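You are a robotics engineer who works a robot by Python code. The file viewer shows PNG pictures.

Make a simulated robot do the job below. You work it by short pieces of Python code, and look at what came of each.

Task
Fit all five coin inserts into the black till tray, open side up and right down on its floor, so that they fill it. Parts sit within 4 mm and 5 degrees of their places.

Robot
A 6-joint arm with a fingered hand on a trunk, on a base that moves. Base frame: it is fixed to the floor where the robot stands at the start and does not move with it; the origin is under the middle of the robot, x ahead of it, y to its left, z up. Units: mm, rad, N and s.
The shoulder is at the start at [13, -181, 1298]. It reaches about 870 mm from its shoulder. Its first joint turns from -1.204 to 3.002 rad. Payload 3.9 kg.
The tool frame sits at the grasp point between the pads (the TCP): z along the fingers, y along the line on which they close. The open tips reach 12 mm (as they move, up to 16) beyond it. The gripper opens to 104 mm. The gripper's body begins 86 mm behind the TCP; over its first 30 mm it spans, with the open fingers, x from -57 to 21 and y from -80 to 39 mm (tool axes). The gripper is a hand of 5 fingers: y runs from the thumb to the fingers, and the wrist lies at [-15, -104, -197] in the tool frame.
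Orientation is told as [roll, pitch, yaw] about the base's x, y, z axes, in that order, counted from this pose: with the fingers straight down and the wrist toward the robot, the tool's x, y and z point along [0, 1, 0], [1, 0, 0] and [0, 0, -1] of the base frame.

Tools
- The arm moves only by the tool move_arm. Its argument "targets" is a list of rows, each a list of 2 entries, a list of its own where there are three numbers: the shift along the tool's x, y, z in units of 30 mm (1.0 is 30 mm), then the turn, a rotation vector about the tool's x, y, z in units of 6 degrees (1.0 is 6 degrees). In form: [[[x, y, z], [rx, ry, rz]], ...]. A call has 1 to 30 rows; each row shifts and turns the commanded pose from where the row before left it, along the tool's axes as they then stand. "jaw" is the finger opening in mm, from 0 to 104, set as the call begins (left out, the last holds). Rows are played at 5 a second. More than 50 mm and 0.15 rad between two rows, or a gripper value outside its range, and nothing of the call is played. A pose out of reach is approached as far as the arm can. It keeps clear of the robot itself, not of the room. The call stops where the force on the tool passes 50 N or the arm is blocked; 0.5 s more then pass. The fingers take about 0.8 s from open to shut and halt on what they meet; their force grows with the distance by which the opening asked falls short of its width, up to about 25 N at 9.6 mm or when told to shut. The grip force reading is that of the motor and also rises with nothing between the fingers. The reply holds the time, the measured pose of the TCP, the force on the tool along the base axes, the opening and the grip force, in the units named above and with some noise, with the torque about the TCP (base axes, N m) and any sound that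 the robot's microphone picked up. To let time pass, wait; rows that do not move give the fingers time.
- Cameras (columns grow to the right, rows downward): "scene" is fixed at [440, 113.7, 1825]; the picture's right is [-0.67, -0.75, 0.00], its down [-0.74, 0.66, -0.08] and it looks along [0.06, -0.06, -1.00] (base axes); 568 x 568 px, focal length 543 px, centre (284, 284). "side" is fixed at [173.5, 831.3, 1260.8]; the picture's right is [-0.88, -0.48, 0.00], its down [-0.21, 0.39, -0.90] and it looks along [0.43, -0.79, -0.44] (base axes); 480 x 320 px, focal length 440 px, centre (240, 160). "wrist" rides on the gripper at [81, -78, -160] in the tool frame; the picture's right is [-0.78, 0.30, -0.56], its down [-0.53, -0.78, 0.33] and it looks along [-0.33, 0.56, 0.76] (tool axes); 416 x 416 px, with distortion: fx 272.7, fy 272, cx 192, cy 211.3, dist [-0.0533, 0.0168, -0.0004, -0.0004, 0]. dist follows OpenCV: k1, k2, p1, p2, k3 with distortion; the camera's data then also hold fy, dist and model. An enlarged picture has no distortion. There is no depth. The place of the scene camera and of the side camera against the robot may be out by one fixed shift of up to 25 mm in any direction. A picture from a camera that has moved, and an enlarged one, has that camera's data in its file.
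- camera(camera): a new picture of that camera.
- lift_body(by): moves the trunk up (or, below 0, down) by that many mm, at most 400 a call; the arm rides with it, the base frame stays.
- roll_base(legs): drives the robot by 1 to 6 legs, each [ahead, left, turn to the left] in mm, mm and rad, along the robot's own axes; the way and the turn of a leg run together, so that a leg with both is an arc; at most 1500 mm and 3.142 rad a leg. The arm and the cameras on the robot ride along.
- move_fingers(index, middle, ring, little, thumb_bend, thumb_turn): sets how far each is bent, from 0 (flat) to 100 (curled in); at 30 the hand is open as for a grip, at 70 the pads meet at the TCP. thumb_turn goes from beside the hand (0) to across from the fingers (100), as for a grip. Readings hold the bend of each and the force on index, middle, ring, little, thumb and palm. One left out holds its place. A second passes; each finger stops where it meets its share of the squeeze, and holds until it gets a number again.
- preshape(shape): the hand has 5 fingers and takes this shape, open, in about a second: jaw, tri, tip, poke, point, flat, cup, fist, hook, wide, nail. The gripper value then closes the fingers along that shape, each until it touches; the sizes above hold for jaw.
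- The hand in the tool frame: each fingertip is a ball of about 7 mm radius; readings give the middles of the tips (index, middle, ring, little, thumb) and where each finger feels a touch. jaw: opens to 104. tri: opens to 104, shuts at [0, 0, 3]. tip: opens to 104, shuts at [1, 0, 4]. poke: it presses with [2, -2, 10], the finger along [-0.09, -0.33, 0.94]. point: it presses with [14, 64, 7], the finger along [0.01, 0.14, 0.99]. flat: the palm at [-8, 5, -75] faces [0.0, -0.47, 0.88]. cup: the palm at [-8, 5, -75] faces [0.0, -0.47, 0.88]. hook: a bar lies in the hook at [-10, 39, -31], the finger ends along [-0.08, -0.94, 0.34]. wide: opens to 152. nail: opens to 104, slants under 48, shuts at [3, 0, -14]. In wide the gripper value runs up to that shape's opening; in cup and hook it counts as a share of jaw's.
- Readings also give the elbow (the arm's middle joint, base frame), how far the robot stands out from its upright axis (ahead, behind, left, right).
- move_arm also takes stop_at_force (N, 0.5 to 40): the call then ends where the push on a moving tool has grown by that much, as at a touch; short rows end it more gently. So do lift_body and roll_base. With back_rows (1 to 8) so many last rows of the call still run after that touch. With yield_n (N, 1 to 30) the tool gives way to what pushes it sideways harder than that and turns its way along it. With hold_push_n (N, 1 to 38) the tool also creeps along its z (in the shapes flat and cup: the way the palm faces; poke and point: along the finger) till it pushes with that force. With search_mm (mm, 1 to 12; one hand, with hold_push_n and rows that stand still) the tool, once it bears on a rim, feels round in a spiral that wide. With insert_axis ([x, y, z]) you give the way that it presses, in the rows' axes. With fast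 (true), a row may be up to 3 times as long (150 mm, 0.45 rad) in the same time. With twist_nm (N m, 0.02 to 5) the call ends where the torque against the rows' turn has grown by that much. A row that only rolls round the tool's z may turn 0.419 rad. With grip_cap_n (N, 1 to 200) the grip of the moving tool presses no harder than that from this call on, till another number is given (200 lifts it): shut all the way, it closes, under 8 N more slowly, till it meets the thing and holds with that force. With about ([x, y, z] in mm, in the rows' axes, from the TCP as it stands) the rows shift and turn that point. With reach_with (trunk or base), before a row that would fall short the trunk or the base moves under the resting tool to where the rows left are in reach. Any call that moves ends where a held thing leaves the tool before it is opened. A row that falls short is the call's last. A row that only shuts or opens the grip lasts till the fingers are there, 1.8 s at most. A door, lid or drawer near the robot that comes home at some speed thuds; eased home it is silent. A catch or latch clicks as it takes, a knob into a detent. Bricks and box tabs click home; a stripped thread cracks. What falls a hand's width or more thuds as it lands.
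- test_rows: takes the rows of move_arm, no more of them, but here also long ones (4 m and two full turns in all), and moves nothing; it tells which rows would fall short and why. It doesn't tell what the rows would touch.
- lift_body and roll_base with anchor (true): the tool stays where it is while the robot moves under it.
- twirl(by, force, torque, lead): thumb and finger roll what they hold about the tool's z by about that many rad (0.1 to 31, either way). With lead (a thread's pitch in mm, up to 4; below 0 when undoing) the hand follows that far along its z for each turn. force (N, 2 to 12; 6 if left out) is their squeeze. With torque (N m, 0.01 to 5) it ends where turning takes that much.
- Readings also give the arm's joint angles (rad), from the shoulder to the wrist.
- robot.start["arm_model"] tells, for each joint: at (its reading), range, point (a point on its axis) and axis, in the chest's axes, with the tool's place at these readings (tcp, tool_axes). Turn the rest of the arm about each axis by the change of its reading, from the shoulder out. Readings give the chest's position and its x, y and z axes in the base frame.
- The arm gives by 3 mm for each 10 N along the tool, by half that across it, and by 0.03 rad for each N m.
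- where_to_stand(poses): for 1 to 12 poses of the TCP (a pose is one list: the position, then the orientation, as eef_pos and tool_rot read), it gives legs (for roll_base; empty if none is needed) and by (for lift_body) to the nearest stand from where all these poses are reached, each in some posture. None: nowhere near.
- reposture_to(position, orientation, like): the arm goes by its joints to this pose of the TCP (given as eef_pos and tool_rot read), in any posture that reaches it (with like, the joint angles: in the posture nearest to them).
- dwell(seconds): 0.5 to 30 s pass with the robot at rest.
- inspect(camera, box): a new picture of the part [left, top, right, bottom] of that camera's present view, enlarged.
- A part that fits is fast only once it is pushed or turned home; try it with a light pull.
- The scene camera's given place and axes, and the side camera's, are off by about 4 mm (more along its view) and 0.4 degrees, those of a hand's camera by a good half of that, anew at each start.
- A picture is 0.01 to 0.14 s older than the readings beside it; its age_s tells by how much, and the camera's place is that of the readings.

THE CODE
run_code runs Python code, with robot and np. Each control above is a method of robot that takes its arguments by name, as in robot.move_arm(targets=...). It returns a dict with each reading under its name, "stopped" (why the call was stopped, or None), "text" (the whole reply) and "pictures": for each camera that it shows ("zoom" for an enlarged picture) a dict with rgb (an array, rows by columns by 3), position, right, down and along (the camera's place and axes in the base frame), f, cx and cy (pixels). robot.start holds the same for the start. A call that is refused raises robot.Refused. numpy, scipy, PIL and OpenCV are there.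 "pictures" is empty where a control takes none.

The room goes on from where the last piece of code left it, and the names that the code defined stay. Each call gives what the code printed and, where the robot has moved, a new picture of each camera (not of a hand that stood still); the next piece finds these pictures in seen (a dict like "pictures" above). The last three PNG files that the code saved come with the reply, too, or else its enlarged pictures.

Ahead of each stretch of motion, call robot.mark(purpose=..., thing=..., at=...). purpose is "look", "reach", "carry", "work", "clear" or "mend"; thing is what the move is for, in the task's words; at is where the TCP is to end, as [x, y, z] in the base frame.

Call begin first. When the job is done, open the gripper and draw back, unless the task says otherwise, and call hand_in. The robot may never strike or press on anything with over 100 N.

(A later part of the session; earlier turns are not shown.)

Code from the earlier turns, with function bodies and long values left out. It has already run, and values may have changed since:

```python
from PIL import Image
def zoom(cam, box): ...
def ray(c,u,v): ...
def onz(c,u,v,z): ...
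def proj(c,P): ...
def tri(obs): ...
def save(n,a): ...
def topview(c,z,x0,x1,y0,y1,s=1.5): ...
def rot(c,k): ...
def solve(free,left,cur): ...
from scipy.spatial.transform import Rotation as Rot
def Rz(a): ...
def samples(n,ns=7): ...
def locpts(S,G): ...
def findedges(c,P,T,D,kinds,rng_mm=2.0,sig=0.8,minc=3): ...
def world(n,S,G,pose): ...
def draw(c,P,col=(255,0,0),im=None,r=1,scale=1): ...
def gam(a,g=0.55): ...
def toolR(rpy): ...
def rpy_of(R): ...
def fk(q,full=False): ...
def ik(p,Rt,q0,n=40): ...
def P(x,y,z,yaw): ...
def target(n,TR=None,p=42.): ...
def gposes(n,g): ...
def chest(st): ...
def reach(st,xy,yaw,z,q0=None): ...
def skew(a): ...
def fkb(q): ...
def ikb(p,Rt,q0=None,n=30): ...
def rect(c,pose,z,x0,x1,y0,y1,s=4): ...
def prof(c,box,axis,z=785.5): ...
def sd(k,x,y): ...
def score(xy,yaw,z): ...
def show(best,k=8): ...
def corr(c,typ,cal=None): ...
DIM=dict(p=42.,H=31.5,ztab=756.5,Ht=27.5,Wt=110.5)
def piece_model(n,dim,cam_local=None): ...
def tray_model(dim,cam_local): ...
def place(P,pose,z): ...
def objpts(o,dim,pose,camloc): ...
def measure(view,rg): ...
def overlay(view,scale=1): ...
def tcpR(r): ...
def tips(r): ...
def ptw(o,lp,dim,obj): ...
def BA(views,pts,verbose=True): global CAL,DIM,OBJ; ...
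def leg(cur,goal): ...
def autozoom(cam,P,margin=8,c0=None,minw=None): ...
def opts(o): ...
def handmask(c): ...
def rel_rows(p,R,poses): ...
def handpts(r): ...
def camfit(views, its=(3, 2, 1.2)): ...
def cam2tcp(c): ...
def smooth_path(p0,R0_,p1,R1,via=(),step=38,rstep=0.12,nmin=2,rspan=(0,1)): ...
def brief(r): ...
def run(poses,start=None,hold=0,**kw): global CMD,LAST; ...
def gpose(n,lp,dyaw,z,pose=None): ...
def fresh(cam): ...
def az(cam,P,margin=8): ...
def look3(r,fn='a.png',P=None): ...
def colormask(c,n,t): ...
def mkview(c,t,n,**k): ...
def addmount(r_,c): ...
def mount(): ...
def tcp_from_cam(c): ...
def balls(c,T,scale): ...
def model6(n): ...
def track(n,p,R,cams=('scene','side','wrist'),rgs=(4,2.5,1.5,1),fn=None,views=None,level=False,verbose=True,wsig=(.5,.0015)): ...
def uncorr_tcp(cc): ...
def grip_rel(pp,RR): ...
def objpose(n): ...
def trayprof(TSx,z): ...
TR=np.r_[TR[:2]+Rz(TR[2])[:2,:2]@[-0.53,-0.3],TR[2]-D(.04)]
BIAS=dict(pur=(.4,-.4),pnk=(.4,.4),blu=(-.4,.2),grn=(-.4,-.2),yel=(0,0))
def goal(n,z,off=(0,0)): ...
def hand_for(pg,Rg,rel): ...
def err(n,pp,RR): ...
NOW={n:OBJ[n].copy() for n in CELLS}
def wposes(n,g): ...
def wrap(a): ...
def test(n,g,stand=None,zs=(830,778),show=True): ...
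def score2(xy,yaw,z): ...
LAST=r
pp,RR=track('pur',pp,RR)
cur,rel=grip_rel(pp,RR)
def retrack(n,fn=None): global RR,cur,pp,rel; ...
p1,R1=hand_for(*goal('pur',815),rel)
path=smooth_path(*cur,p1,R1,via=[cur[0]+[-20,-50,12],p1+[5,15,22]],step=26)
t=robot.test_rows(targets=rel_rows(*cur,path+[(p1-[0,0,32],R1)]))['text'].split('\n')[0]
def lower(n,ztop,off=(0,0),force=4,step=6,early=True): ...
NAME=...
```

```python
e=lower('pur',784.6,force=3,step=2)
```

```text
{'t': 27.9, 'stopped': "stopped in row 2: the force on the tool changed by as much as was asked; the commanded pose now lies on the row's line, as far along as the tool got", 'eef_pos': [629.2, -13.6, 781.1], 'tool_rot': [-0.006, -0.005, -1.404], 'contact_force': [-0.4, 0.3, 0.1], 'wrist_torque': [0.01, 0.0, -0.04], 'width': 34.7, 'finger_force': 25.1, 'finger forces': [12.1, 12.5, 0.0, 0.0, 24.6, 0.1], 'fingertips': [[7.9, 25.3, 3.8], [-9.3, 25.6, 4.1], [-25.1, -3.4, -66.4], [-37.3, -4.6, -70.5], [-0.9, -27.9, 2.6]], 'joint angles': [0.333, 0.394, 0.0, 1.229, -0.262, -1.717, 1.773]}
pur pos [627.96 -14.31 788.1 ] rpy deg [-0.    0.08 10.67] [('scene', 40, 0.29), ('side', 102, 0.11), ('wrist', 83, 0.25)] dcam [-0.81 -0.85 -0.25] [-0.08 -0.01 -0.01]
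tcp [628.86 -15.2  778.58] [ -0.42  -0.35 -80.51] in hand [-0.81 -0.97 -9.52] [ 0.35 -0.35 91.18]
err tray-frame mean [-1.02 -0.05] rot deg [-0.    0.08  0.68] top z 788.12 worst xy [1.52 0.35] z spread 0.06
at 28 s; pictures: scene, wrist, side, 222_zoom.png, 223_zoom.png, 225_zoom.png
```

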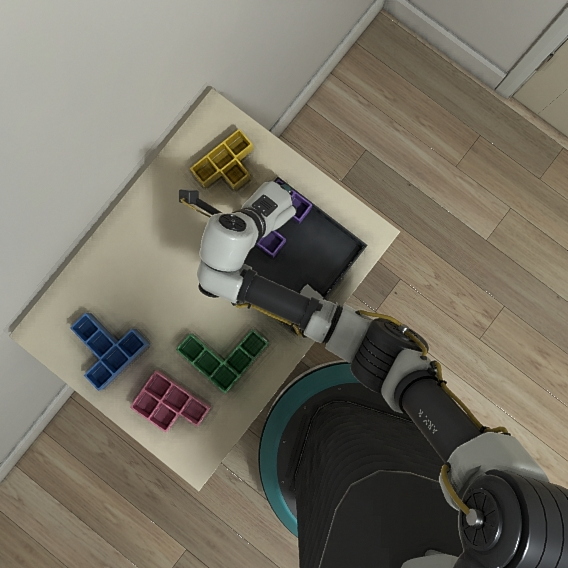

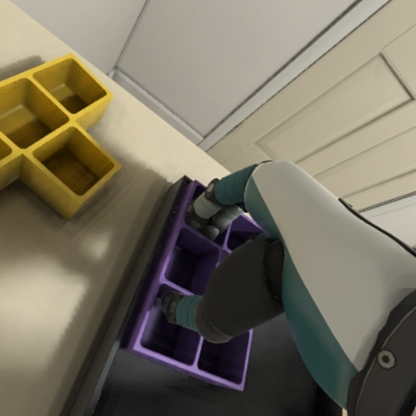

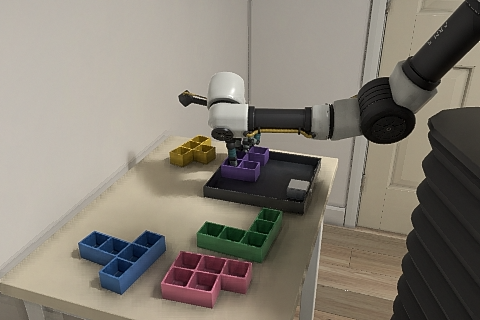

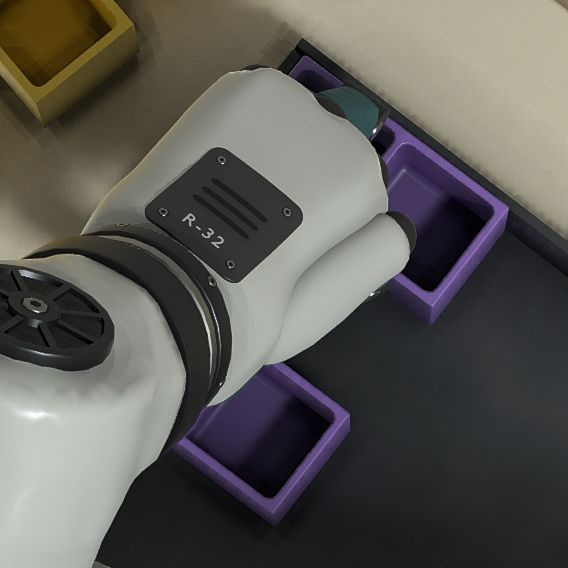

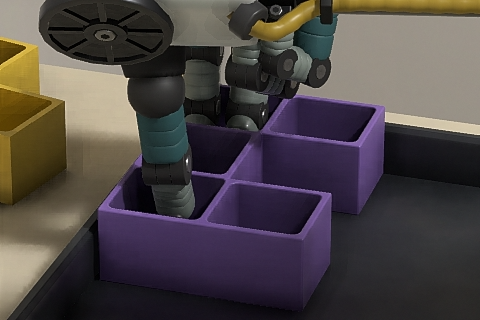

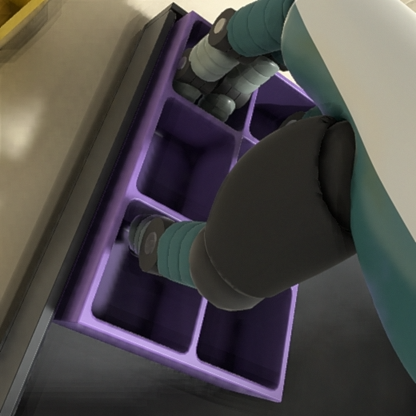

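```python
ZT=788.1
e=lower('pur',ZT+0.4,off=(0.6,0),force=7,step=2)
```

```text
{'t': 28.4, 'stopped': None, 'eef_pos': [631.0, -14.7, 780.1], 'tool_rot': [-0.003, -0.01, -1.424], 'contact_force': [-2.4, -0.1, 0.5], 'wrist_torque': [0.06, 0.01, 0.0], 'width': 34.7, 'finger_force': 25.5, 'finger forces': [11.8, 12.7, 0.0, 0.0, 24.9, 0.0], 'fingertips': [[7.9, 25.3, 3.8], [-9.3, 25.6, 4.1], [-25.1, -3.4, -66.4], [-37.3, -4.6, -70.5], [-1.4, -28.6, 3.7]], 'joint angles': [0.346, 0.391, 0.0, 1.21, -0.269, -1.717, 1.789]}
pur pos [629.34 -14.59 788.1 ] rpy deg [-0.07  0.09 10.12] [('scene', 41, 0.43), ('side', 103, 0.13), ('wrist', 77, 0.21)] dcam [-0.14 -1.26 -1.28] [-0.02 -0.07  0.13]
tcp [630.68 -15.4  778.86] [ -0.2   -0.52 -81.48] in hand [-1.23 -0.91 -9.25] [ 0.44 -0.12 91.59]
err tray-frame mean [ 0.27 -0.45] rot deg [-0.07  0.09  0.13] top z 788.13 worst xy [0.37 0.51] z spread 0.18
at 28 s; pictures: scene, wrist, side, 229_zoom.png, 230_zoom.png, 232_zoom.png
```

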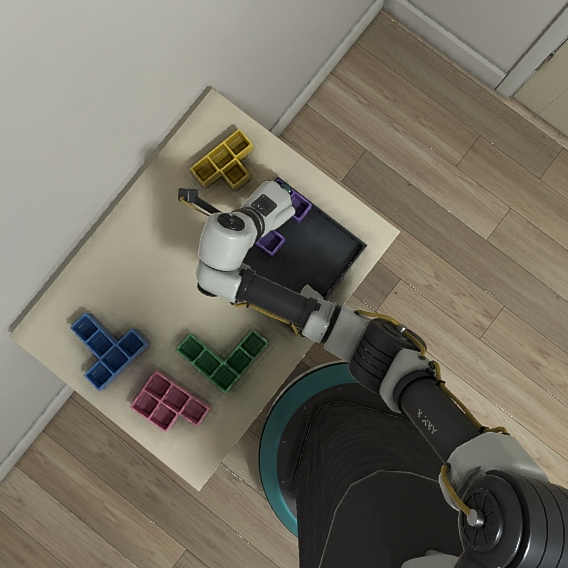

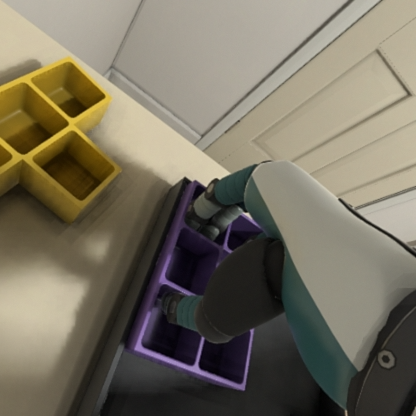

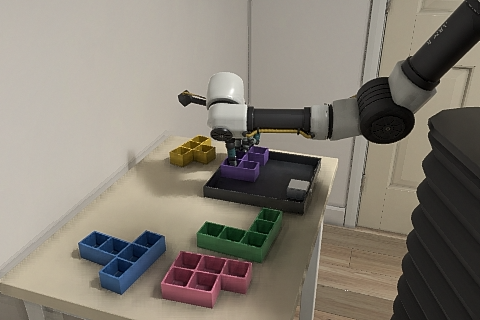

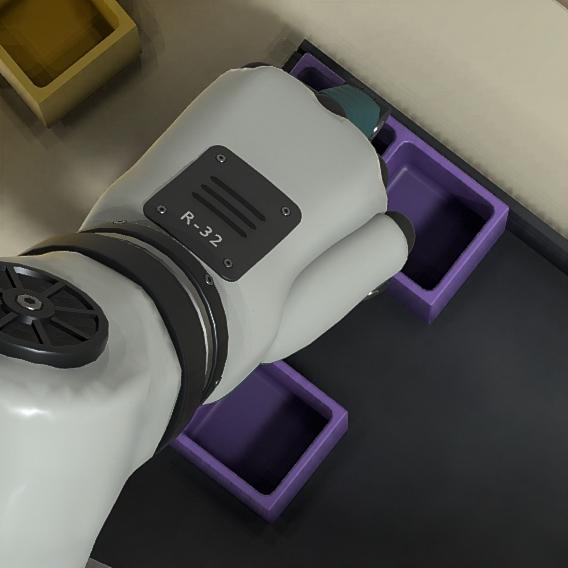

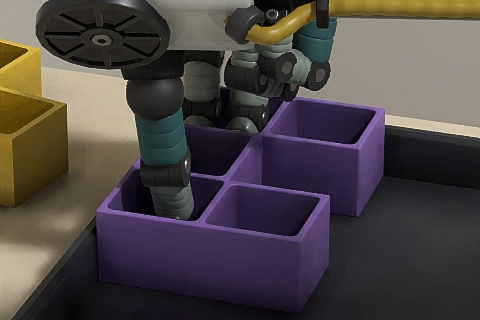

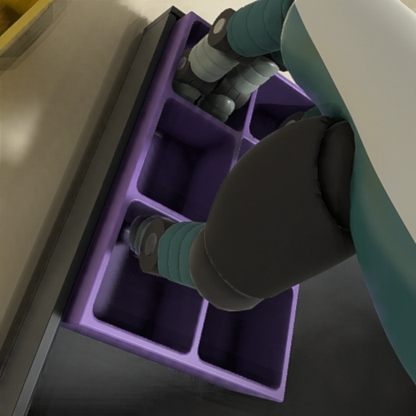

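```python
def release_and_go(n,p1,R1,jaw=53,up=27,via_h=25,step=36,rstep=.14,nxt=None,jaw2=None,extra_via=()):
    robot.mark(purpose='clear',thing=NAME[n],at=(cur[0]+[0,0,up]).round(1).tolist())
    pu=cur[0]+[0,0,up]
    path=[(cur[0]+[0,0,up*f],cur[1]) for f in (.2,.55,1)]
    path2=smooth_path(pu,cur[1],p1,R1,via=[pu+[0,0,via_h],*extra_via,p1+[0,0,via_h+max(0,pu[2]-p1[2])]],step=step,rstep=rstep,rspan=(.05,.95))
    t=robot.test_rows(targets=rel_rows(*cur,path+path2))['text'].split('\n')[0]; print(len(path2),t)
    assert t.startswith('every')
    r=run([],hold=1,jaw=jaw)
    assert r['stopped'] is None and r['width']>44
    if nxt: robot.mark(purpose='reach',thing=NAME[nxt],at=p1.round(1).tolist())
    return run(path+path2,start=cur)
def placed(n,cams=('scene','side')):
    p_,R_=track(n,*goal(n,ZT),cams=cams,rgs=(3,2,1.2,1))
    Q=Rz(TR[2]).T; t=target(n,TR,DIM['p'])
    print('   from nominal',(Q@(p_-[t[0],t[1],ZT])).round(2),'yaw',np.degrees(wrap(Rot.from_matrix(R_).as_euler('xyz')[2]-t[2])).round(2)); return p_,R_
p1,R1=gpose('yel',(-1,0),0,805,pose=NOW['yel'])
r=release_and_go('pur',p1,R1,nxt='yel')
PL={}; PL['pur']=placed('pur')
pp,RR=track('yel',np.r_[NOW['yel'][:2],782.2],Rz(NOW['yel'][2])); cur,rel=grip_rel(pp,RR)
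a,w=look3(LAST,'u3.png')
```

```text
14 every row is in reach
{'t': 29.7, 'stopped': None, 'eef_pos': [631.0, -14.6, 780.7], 'tool_rot': [-0.003, -0.012, -1.424], 'contact_force': [-0.1, 0.1, 0.6], 'wrist_torque': [-0.02, 0.02, -0.01], 'width': 54.7, 'finger_force': 0.1, 'finger forces': [0.3, 0.0, 0.0, 0.0, 0.1, 0.0], 'fingertips': [[8.7, 34.5, 3.6], [-9.9, 34.1, 3.7], [-25.0, -6.7, -57.3], [-36.9, -8.6, -64.5], [0.2, -34.9, 3.6]], 'joint angles': [0.347, 0.391, 0.0, 1.208, -0.272, -1.716, 1.789]}
{'t': 33.6, 'stopped': None, 'eef_pos': [768.7, -20.7, 805.4], 'tool_rot': [-0.001, 0.003, -0.038], 'contact_force': [-0.2, 0.4, 0.6], 'wrist_torque': [-0.01, 0.0, 0.04], 'width': 53.6, 'finger_force': 0.0, 'finger forces': [0.0, 0.0, 0.0, 0.0, 0.1, 0.0], 'fingertips': [[7.9, 34.0, 4.3], [-9.9, 34.1, 3.7], [-25.0, -7.3, -54.4], [-36.4, -9.6, -60.8], [0.2, -34.9, 3.6]], 'joint angles': [0.487, 0.621, 0.0, 0.991, 0.351, -0.922, 0.325]}
pur pos [629.68 -14.52 788.23] rpy deg [-0.08 -0.05 10.05] [('scene', 62, 0.24), ('side', 133, 0.13)] dcam [0. 0. 0.] [0. 0. 0.]
   from nominal [ 1.07 -0.76  0.13] yaw 0.07
yel pos [768.87 -20.25 782.32] rpy deg [ 0.03  0.1  -2.23] [('scene', 28, 0.27), ('side', 104, 0.1), ('wrist', 87, 0.14)] dcam [ 0.59 -0.23  0.52] [-0.04 -0.07  0.05]
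tcp [769.78 -20.63 804.42] [-0.08 -0.03 -2.08] in hand [ 0.38 -0.93 22.1 ] [ 0.11  0.13 -0.15]
at 34 s; pictures: scene, wrist, side, u3.png
```

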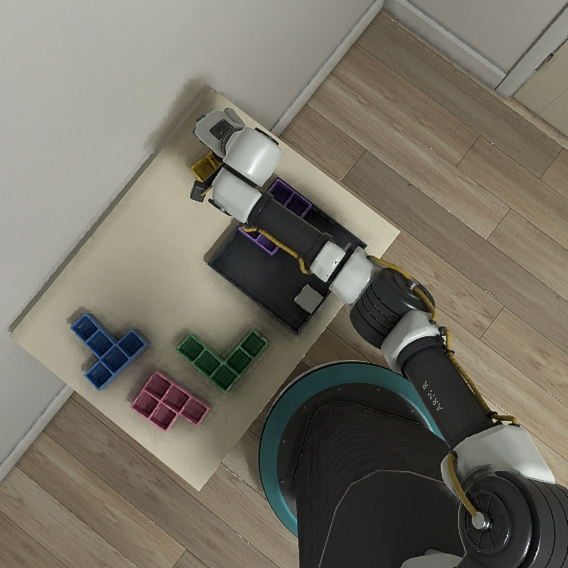

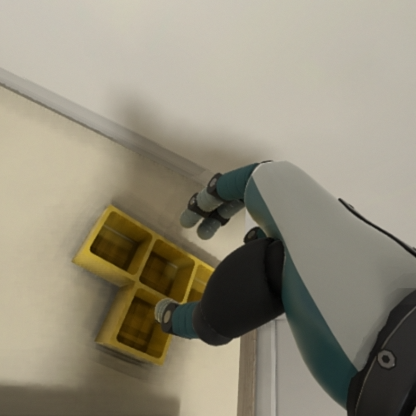

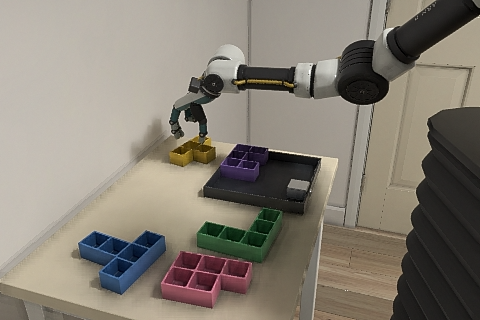

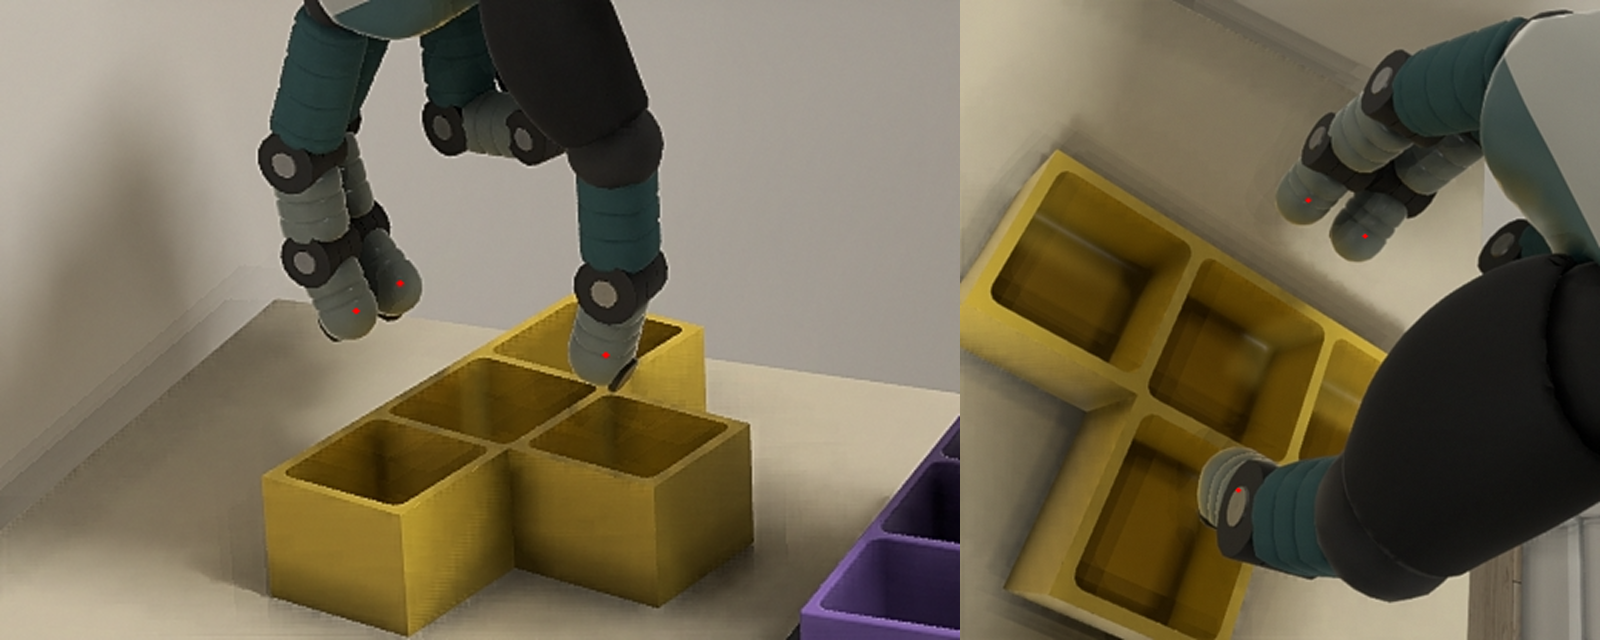

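```python
def pick(n,lp,dyaw,z=774.5,lift=48):
    global pp,RR,cur,rel
    p1,R1=gpose(n,lp,dyaw,z,pose=np.r_[pp[:2],Rot.from_matrix(RR).as_euler('xyz')[2]])
    robot.mark(purpose='reach',thing=NAME[n],at=p1.round(1).tolist())
    r=run(smooth_path(*cur,p1,R1,via=[p1+[0,0,20]],step=8),start=cur,stop_at_force=5)
    if r['stopped'] is not None: return False
    r=run([],hold=1,jaw=0)
    pp,RR=track(n,pp,RR); cur,rel=grip_rel(pp,RR)
    f=r['finger forces']
    if not(30<r['width']<42 and f[4]>15 and min(f[:2])>4): return False
    p1=cur[0]+[0,0,lift]
    robot.mark(purpose='carry',thing=NAME[n],at=p1.round(1).tolist())
    r=run(smooth_path(*cur,p1,cur[1],step=16),start=cur); retrack(n); return True
print(pick('yel',(-0.5,0.3),0))
a,w=look3(LAST,'u4.png')
```

```text
{'t': 35.2, 'stopped': None, 'eef_pos': [767.8, -19.3, 773.1], 'tool_rot': [0.0, 0.002, -0.046], 'contact_force': [-0.9, 0.1, 0.5], 'wrist_torque': [0.03, 0.01, 0.01], 'width': 53.6, 'finger_force': 0.1, 'finger forces': [0.1, 0.0, 0.0, 0.0, 0.0, 0.0], 'fingertips': [[7.9, 34.0, 4.3], [-9.9, 34.1, 3.7], [-25.0, -7.3, -54.4], [-36.4, -9.6, -60.8], [0.2, -34.9, 3.6]], 'joint angles': [0.513, 0.583, 0.0, 0.873, 0.325, -0.829, 0.307]}
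{'t': 36.3, 'stopped': None, 'eef_pos': [767.8, -19.8, 773.1], 'tool_rot': [-0.002, 0.004, -0.047], 'contact_force': [-0.5, -0.8, 0.0], 'wrist_torque': [0.0, 0.02, 0.01], 'width': 37.6, 'finger_force': 24.6, 'finger forces': [8.5, 7.9, 0.0, 0.0, 16.4, 0.0], 'fingertips': [[8.7, 24.3, 4.2], [-9.1, 25.2, 4.2], [-25.2, -7.6, -57.4], [-35.9, -8.8, -63.1], [0.5, -27.2, 2.4]], 'joint angles': [0.513, 0.583, 0.0, 0.873, 0.325, -0.829, 0.307]}
yel pos [768.03 -20.51 782.46] rpy deg [ 0.04  0.04 -1.85] [('scene', 31, 0.25), ('side', 91, 0.17), ('wrist', 66, 0.19)] dcam [-0.98  0.12  0.09] [-0.02  0.08  0.06]
tcp [767.87 -20.22 773.67] [-0.01  0.22 -2.66] in hand [-0.29  0.14 -8.79] [ 0.05 -0.18  0.81]
{'t': 37.5, 'stopped': None, 'eef_pos': [767.0, -17.7, 821.8], 'tool_rot': [-0.002, 0.004, -0.047], 'contact_force': [-0.8, 0.4, -0.8], 'wrist_torque': [-0.02, 0.0, -0.02], 'width': 32.9, 'finger_force': 25.0, 'finger forces': [12.8, 11.6, 0.0, 0.1, 24.4, 0.0], 'fingertips': [[8.7, 24.3, 4.2], [-9.9, 25.2, 3.6], [-25.1, -5.2, -65.0], [-37.0, -6.5, -69.8], [0.5, -27.2, 2.4]], 'joint angles': [0.466, 0.639, 0.0, 1.068, 0.351, -0.981, 0.361]}
yel pos [768.02 -19.46 830.03] rpy deg [-0.35  0.18 -2.87] [('scene', 36, 0.3), ('side', 93, 0.11), ('wrist', 71, 0.19)] dcam [ 0.18 -0.38 -0.59] [-0.02 -0.    0.03]
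tcp [767.65 -19.1  821.6 ] [-0.12  0.24 -2.72] in hand [-0.35  0.35 -8.43] [-0.22 -0.07 -0.15]
True
at 38 s; pictures: scene, wrist, side, u4.png
```

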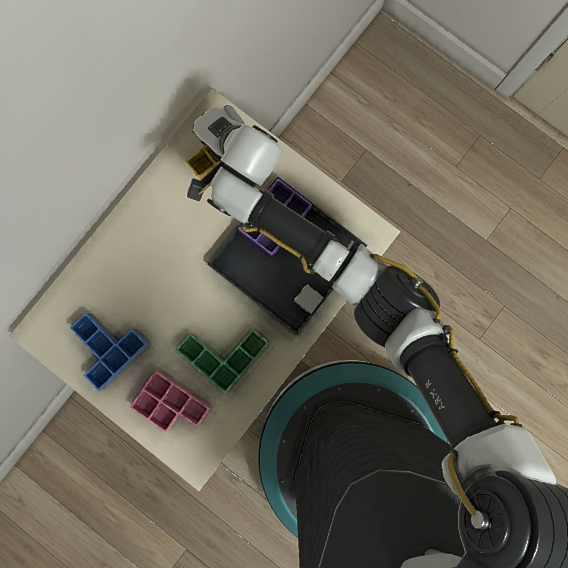

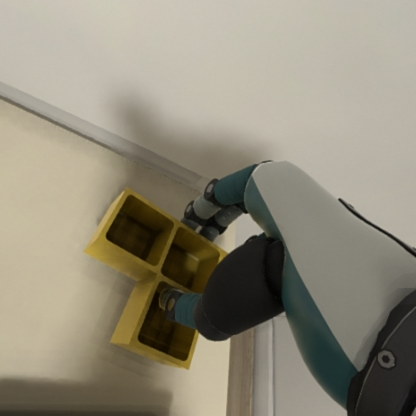

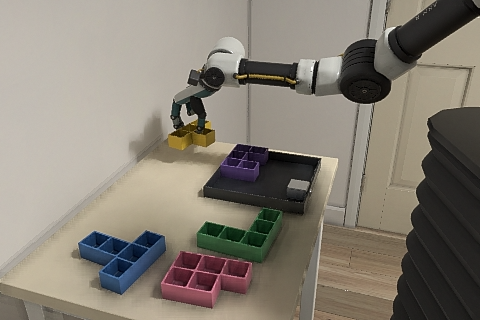

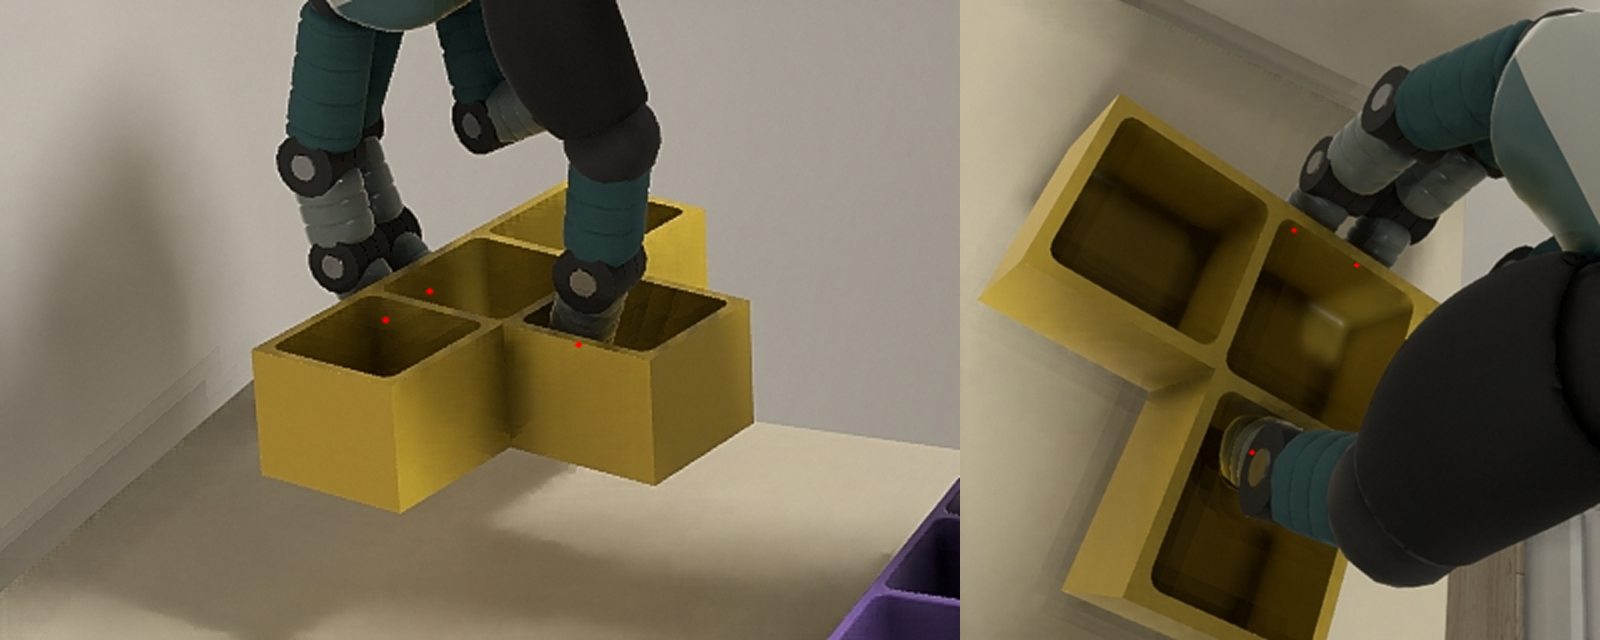

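```python
def carry(n,ztop=823.5,h=14,step=28,off=(0,0),rspan=(0,1),via=None):
    p1,R1=hand_for(*goal(n,ztop,off),rel); d=p1-cur[0]
    path=smooth_path(*cur,p1,R1,via=via or [cur[0]+d*[.2,.2,0]+[0,0,h],p1-d*[.08,.08,0]+[0,0,h+8]],step=step,rstep=.12,rspan=rspan)
    t=robot.test_rows(targets=rel_rows(*cur,path+[(p1-[0,0,37],R1)]))['text'].split('\n')[0]; print(len(path),t)
    assert t.startswith('every')
    robot.mark(purpose='carry',thing=NAME[n],at=(p1-[0,0,ztop-ZT]).round(1).tolist())
    r=run(path,start=cur); retrack(n,'v_'+n+'.png'); return err(n,pp,RR)
BIAS['yel']=(0.6,-0.7)
e=carry('yel')
```

```text
15 every row is in reach
{'t': 41.7, 'stopped': None, 'eef_pos': [545.7, -29.9, 815.8], 'tool_rot': [0.006, 0.001, -1.39], 'contact_force': [0.1, 0.3, -0.3], 'wrist_torque': [-0.02, 0.02, 0.01], 'width': 32.7, 'finger_force': 24.6, 'finger forces': [12.6, 12.2, 0.0, 0.1, 24.8, 0.0], 'fingertips': [[8.7, 24.3, 4.2], [-9.9, 25.2, 3.6], [-25.9, -3.9, -66.3], [-36.8, -4.8, -71.0], [-1.3, -27.0, 2.7]], 'joint angles': [0.023, 0.487, 0.0, 1.735, -0.136, -1.939, 1.847]}
yel pos [545.96 -29.71 824.  ] rpy deg [  0.02   0.21 -78.64] [('scene', 28, 0.3), ('side', 93, 0.17), ('wrist', 72, 0.14)] dcam [-0.18 -0.33 -0.2 ] [-0.02  0.02 -0.  ]
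tcp [546.69 -29.23 815.59] [  0.27  -0.01 -79.46] in hand [-0.77  0.35 -8.42] [-0.25  0.23  0.81]
err tray-frame mean [-0.79 -0.39] rot deg [ 0.21 -0.02  1.37] top z 824.04 worst xy [1.55 1.4 ] z spread 0.17
at 42 s; pictures: scene, wrist, side
```

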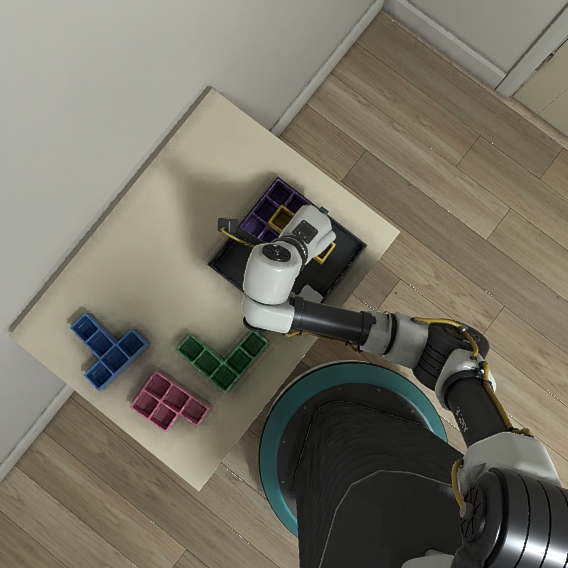

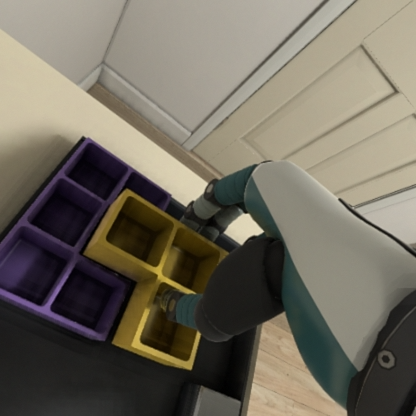

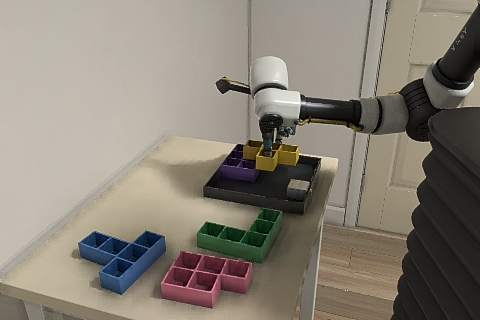

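```python
e=lower('yel',820.8,step=4)
```

```text
{'t': 42.4, 'stopped': None, 'eef_pos': [546.5, -29.6, 812.5], 'tool_rot': [0.004, 0.001, -1.409], 'contact_force': [0.0, -0.3, -0.1], 'wrist_torque': [-0.04, -0.02, -0.01], 'width': 32.7, 'finger_force': 25.5, 'finger forces': [12.6, 12.1, 0.1, 0.0, 24.8, 0.0], 'fingertips': [[8.7, 24.3, 4.2], [-9.9, 25.2, 3.6], [-25.9, -3.9, -66.3], [-36.8, -4.8, -71.0], [-1.3, -27.0, 2.7]], 'joint angles': [0.033, 0.48, 0.0, 1.714, -0.14, -1.941, 1.862]}
yel pos [547.18 -29.11 820.66] rpy deg [  0.01   0.27 -79.97] [('scene', 28, 0.43), ('side', 91, 0.15), ('wrist', 72, 0.18)] dcam [-0.27 -1.35 -0.45] [-0.08  0.01 -0.01]
tcp [547.98 -28.59 812.26] [  0.34   0.04 -80.73] in hand [-0.82  0.37 -8.4 ] [-0.33  0.23  0.76]
err tray-frame mean [0.75 0.03] rot deg [ 0.27 -0.01  0.04] top z 820.71 worst xy [0.76 0.06] z spread 0.21
at 42 s; pictures: scene, wrist, side, 273_zoom.png, 274_zoom.png, 276_zoom.png
```

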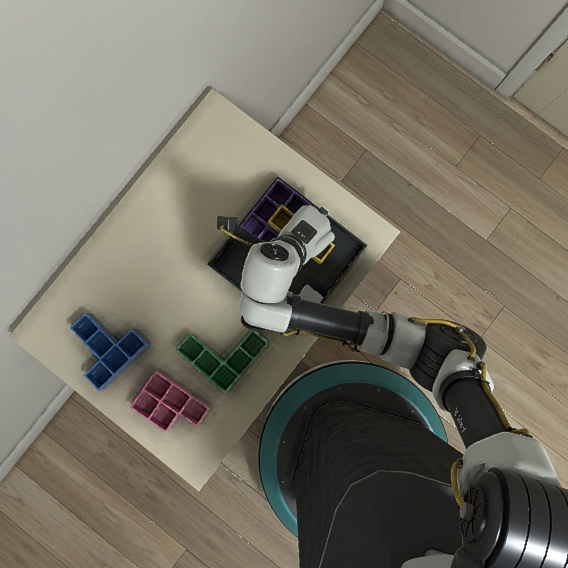

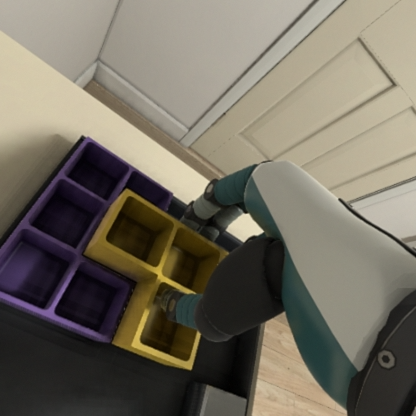

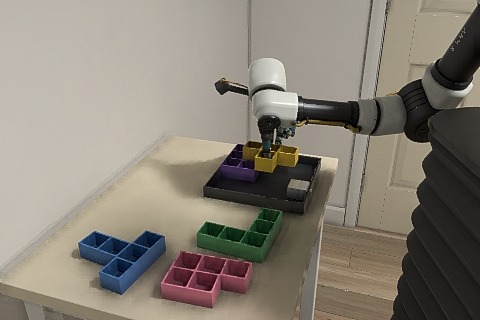

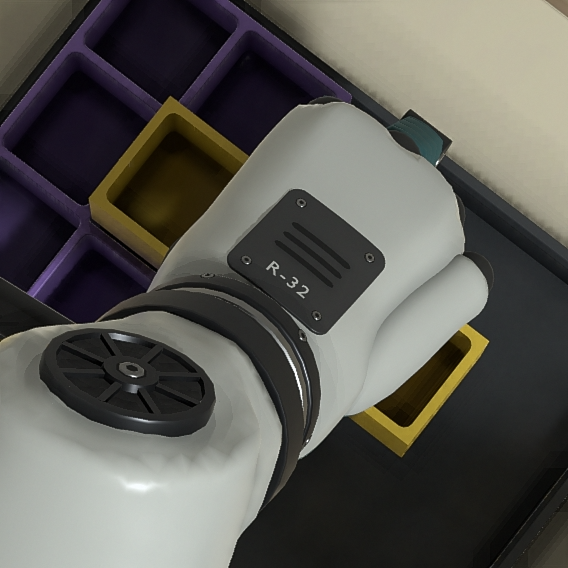

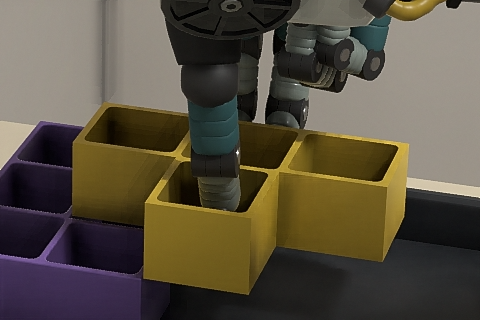

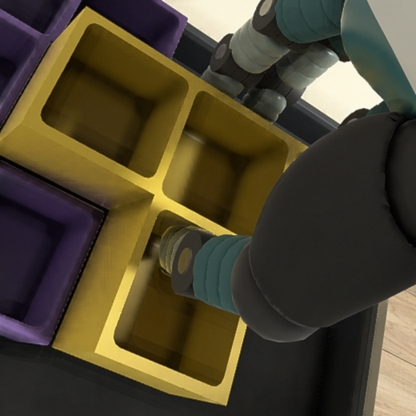

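```python
BIAS['yel']=(0.8,-0.6)
e=lower('yel',788.2,step=5,force=4)
```

```text
{'t': 44.2, 'stopped': None, 'eef_pos': [545.2, -29.6, 780.7], 'tool_rot': [0.011, -0.001, -1.417], 'contact_force': [1.1, 1.3, -1.0], 'wrist_torque': [0.01, 0.02, 0.01], 'width': 33.1, 'finger_force': 24.4, 'finger forces': [12.7, 11.6, 0.0, 0.0, 24.9, 0.0], 'fingertips': [[8.7, 24.3, 4.2], [-9.9, 25.2, 3.6], [-25.9, -3.9, -66.3], [-36.8, -4.8, -71.0], [0.3, -27.0, 2.4]], 'joint angles': [0.028, 0.435, 0.0, 1.627, -0.185, -1.85, 1.883]}
yel pos [546.45 -29.44 789.04] rpy deg [  0.4   -0.05 -80.83] [('scene', 29, 0.29), ('side', 92, 0.13), ('wrist', 71, 0.16)] dcam [0.13 0.37 0.37] [ 0.01  0.   -0.01]
tcp [546.93 -29.19 780.56] [  0.56  -0.24 -81.22] in hand [-0.43  0.21 -8.48] [-0.16  0.19  0.4 ]
err tray-frame mean [ 0.15 -0.45] rot deg [-0.05 -0.4  -0.81] top z 789.03 worst xy [0.59 1.04] z spread 0.59
at 44 s; pictures: scene, wrist, side, 280_zoom.png, 281_zoom.png, 283_zoom.png
```

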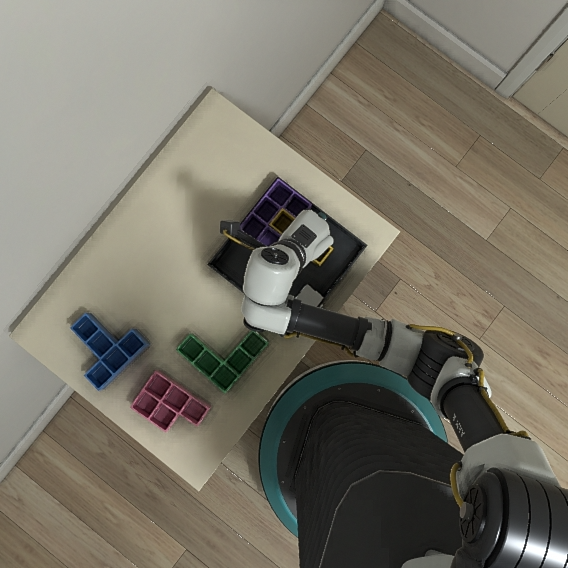

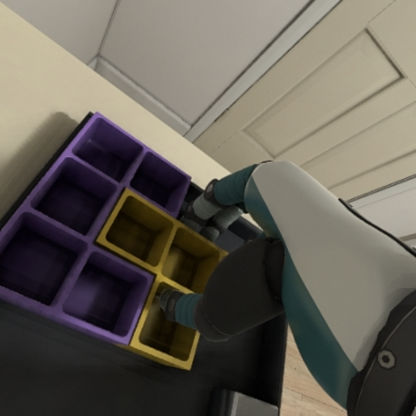

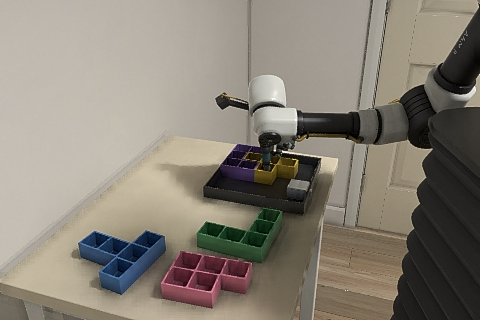

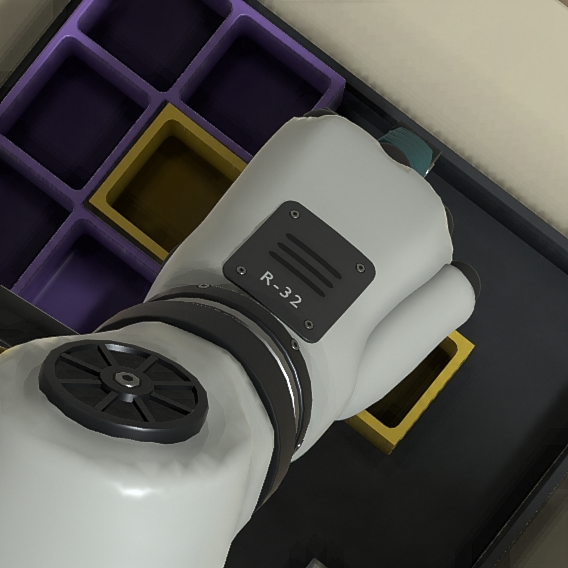

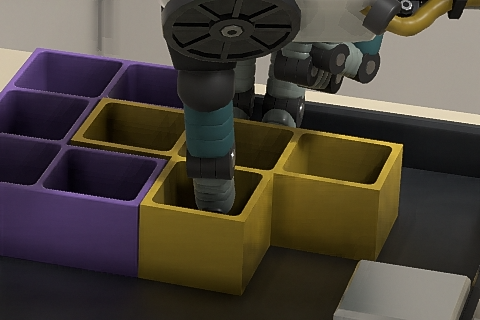

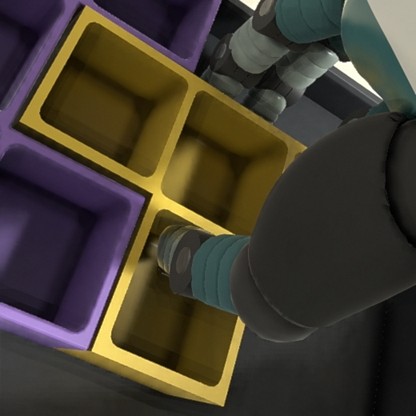

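```python
BIAS['yel']=(0.8,-0.4)
e=lower('yel',788.1,step=5,force=5)
```

```text
{'t': 44.9, 'stopped': None, 'eef_pos': [547.5, -28.3, 780.2], 'tool_rot': [0.003, -0.006, -1.4], 'contact_force': [-0.1, -0.3, 1.4], 'wrist_torque': [0.03, 0.0, -0.03], 'width': 33.1, 'finger_force': 25.4, 'finger forces': [13.1, 11.6, 0.1, 0.0, 24.3, 0.0], 'fingertips': [[8.7, 24.3, 4.2], [-9.9, 25.2, 3.6], [-25.9, -3.9, -66.3], [-36.8, -4.8, -71.0], [0.3, -27.0, 2.4]], 'joint angles': [0.03, 0.431, 0.0, 1.621, -0.194, -1.843, 1.862]}
yel pos [546.77 -29.02 788.58] rpy deg [ -0.04   0.1  -80.41] [('scene', 28, 0.27), ('side', 92, 0.19), ('wrist', 72, 0.18)] dcam [ 0.24 -0.37 -0.34] [-0.01 -0.02  0.01]
tcp [547.13 -28.62 780.1 ] [  0.28  -0.43 -80.23] in hand [-0.38  0.4  -8.48] [-0.32  0.53 -0.18]
err tray-frame mean [ 0.22 -0.2 ] rot deg [ 0.1   0.04 -0.39] top z 788.6 worst xy [0.43 0.49] z spread 0.1
at 45 s; pictures: scene, wrist, side, 287_zoom.png, 288_zoom.png, 290_zoom.png
```

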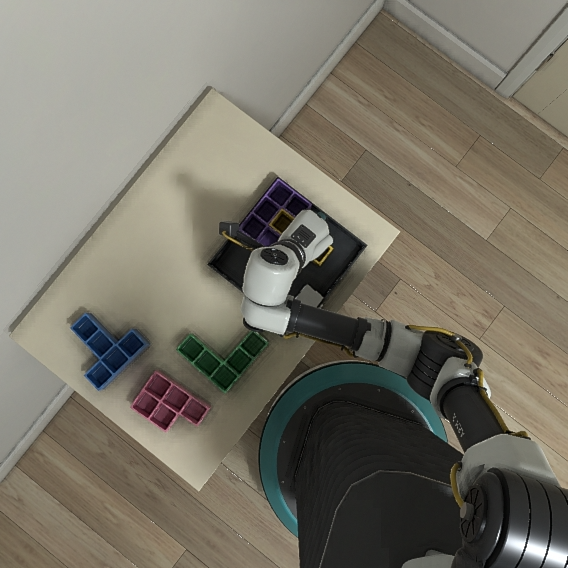

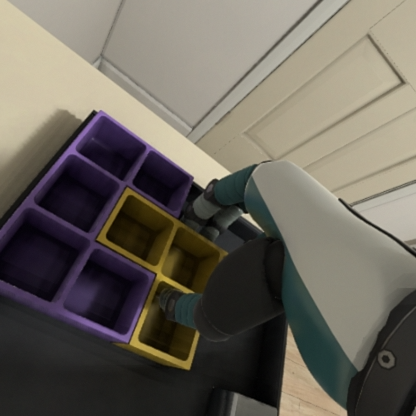

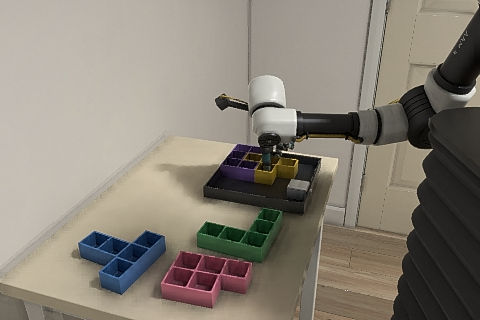

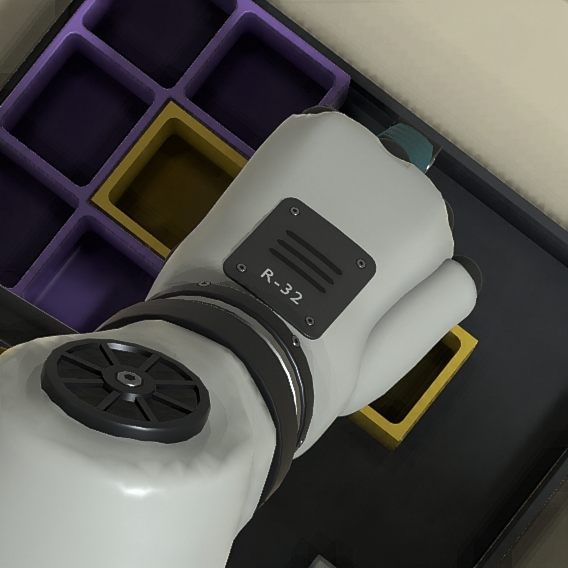

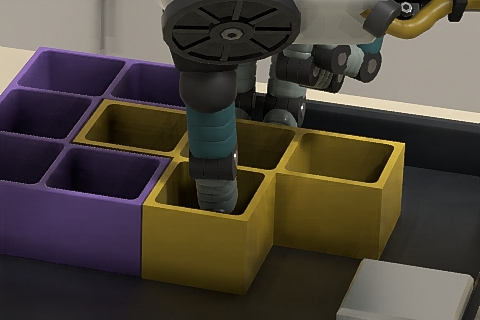

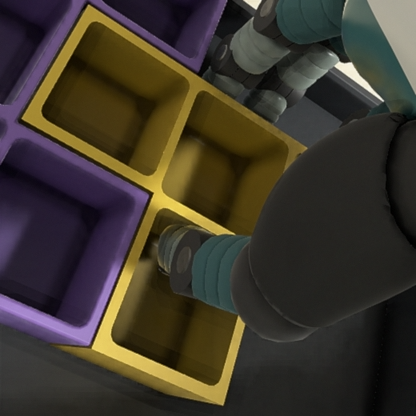

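```python
p1,R1=gpose('blu',(-0.3,0),90,805,pose=NOW['blu'])
print(np.degrees(Rot.from_matrix(cur[1].T@R1).as_rotvec()))
r=release_and_go('yel',p1,R1,nxt='blu',jaw=53,via_h=22,rstep=.145)
PL['pur']=placed('pur'); PL['yel']=placed('yel')
pp,RR=track('blu',np.r_[NOW['blu'][:2],782.2],Rz(NOW['blu'][2])); cur,rel=grip_rel(pp,RR)
a,w=look3(LAST,'u5.png')
```

```text
[   0.46656566    0.61954892 -172.92409348]
Traceback (most recent call last):
  File "code46", line 3, in <module>
    r=release_and_go('yel',p1,R1,nxt='blu',jaw=53,via_h=22,rstep=.145)
  File "code40", line 6, in release_and_go
    t=robot.test_rows(targets=rel_rows(*cur,path+path2))['text'].split('\n')[0]; print(len(path2),t)
      ~~~~~~~~~~~~~~~^^^^^^^^^^^^^^^^^^^^^^^^^^^^^^^^^^^
Refused: the rows must be a list of 1 to 30 entries
at 45 s; pictures: none, as the robot has not moved
```

```python
def smooth_path(p0,R0_,p1,R1,via=(),step=38,rstep=0.12,nmin=2,rspan=(0,1)):
    ctrl=np.array([p0,*via,p1],float); n=len(ctrl)-1
    from math import comb
    t=np.linspace(0,1,400); Bz=sum(comb(n,k)*(t**k*(1-t)**(n-k))[:,None]*ctrl[k] for k in range(n+1))
    s=np.r_[0,np.cumsum(np.linalg.norm(np.diff(Bz,axis=0),axis=1))]; Ltot=max(s[-1],1e-6)
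    rv=Rot.from_matrix(R0_.T@R1).as_rotvec(); ang=np.linalg.norm(rv)
    for N in range(nmin,31):
        k=np.arange(N); v=np.minimum(1,np.minimum(k+1,N-k)*0.3+0.1); u=np.r_[0,np.cumsum(v)]/v.sum()
        w=np.clip((u-rspan[0])/(rspan[1]-rspan[0]),0,1)
        if np.diff(u).max()*Ltot<=step and np.diff(w).max()*ang<=rstep: break
    return [(np.array([np.interp(ui*Ltot,s,Bz[:,k]) for k in range(3)]),R0_@Rot.from_rotvec(rv*wi).as_matrix()) for ui,wi in zip(u[1:],w[1:])]
r=release_and_go('yel',p1,R1,nxt='blu',jaw=53,via_h=22,rstep=.145)
PL['pur']=placed('pur'); PL['yel']=placed('yel')
pp,RR=track('blu',np.r_[NOW['blu'][:2],782.2],Rz(NOW['blu'][2])); cur,rel=grip_rel(pp,RR)
a,w=look3(LAST,'u5.png')
```

```text
25 every row is in reach
{'t': 46.1, 'stopped': None, 'eef_pos': [546.8, -27.6, 779.7], 'tool_rot': [0.003, -0.006, -1.398], 'contact_force': [0.5, 0.0, -0.3], 'wrist_torque': [-0.02, 0.01, 0.03], 'width': 53.4, 'finger_force': 0.1, 'finger forces': [0.0, 0.1, 0.0, 0.0, 0.0, 0.0], 'fingertips': [[8.6, 34.0, 4.2], [-8.9, 34.0, 3.9], [-24.9, -6.6, -58.4], [-36.6, -7.3, -65.1], [0.1, -35.3, 3.1]], 'joint angles': [0.03, 0.431, 0.0, 1.62, -0.195, -1.841, 1.862]}
{'t': 52.2, 'stopped': None, 'eef_pos': [609.8, 390.5, 804.7], 'tool_rot': [0.009, 0.001, 1.622], 'contact_force': [0.1, -0.3, -0.1], 'wrist_torque': [-0.03, -0.01, 0.02], 'width': 53.5, 'finger_force': 0.0, 'finger forces': [0.0, 0.0, 0.0, 0.0, 0.1, 0.1], 'fingertips': [[8.6, 34.0, 4.2], [-8.9, 34.0, 3.9], [-25.4, -7.1, -55.1], [-35.9, -8.8, -61.7], [0.1, -35.3, 3.1]], 'joint angles': [0.726, 0.042, 0.0, 1.018, 0.607, -1.422, -1.098]}
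pur pos [629.63 -14.73 788.16] rpy deg [-0.01 -0.04 10.01] [('scene', 140, 0.21), ('side', 140, 0.11)] dcam [0. 0. 0.] [0. 0. 0.]
   from nominal [ 0.99 -0.95  0.06] yaw 0.03
yel pos [546.74 -28.66 788.5 ] rpy deg [ -0.05   0.12 -80.37] [('scene', 112, 0.28), ('side', 112, 0.16)] dcam [0. 0. 0.] [0. 0. 0.]
   from nominal [ 1.  -0.3  0.4] yaw -0.36
blu pos [607.2  389.89 782.51] rpy deg [0.03 0.07 2.66] [('scene', 16, 0.14), ('side', 90, 0.16), ('wrist', 83, 0.2)] dcam [-0.28 -0.23 -0.19] [-0.04  0.06 -0.  ]
tcp [609.08 390.46 803.93] [ 0.57 -0.05 92.86] in hand [ 1.69 -0.5  21.44] [ -0.01  -0.49 -90.2 ]
at 52 s; pictures: scene, wrist, side, u5.png
```

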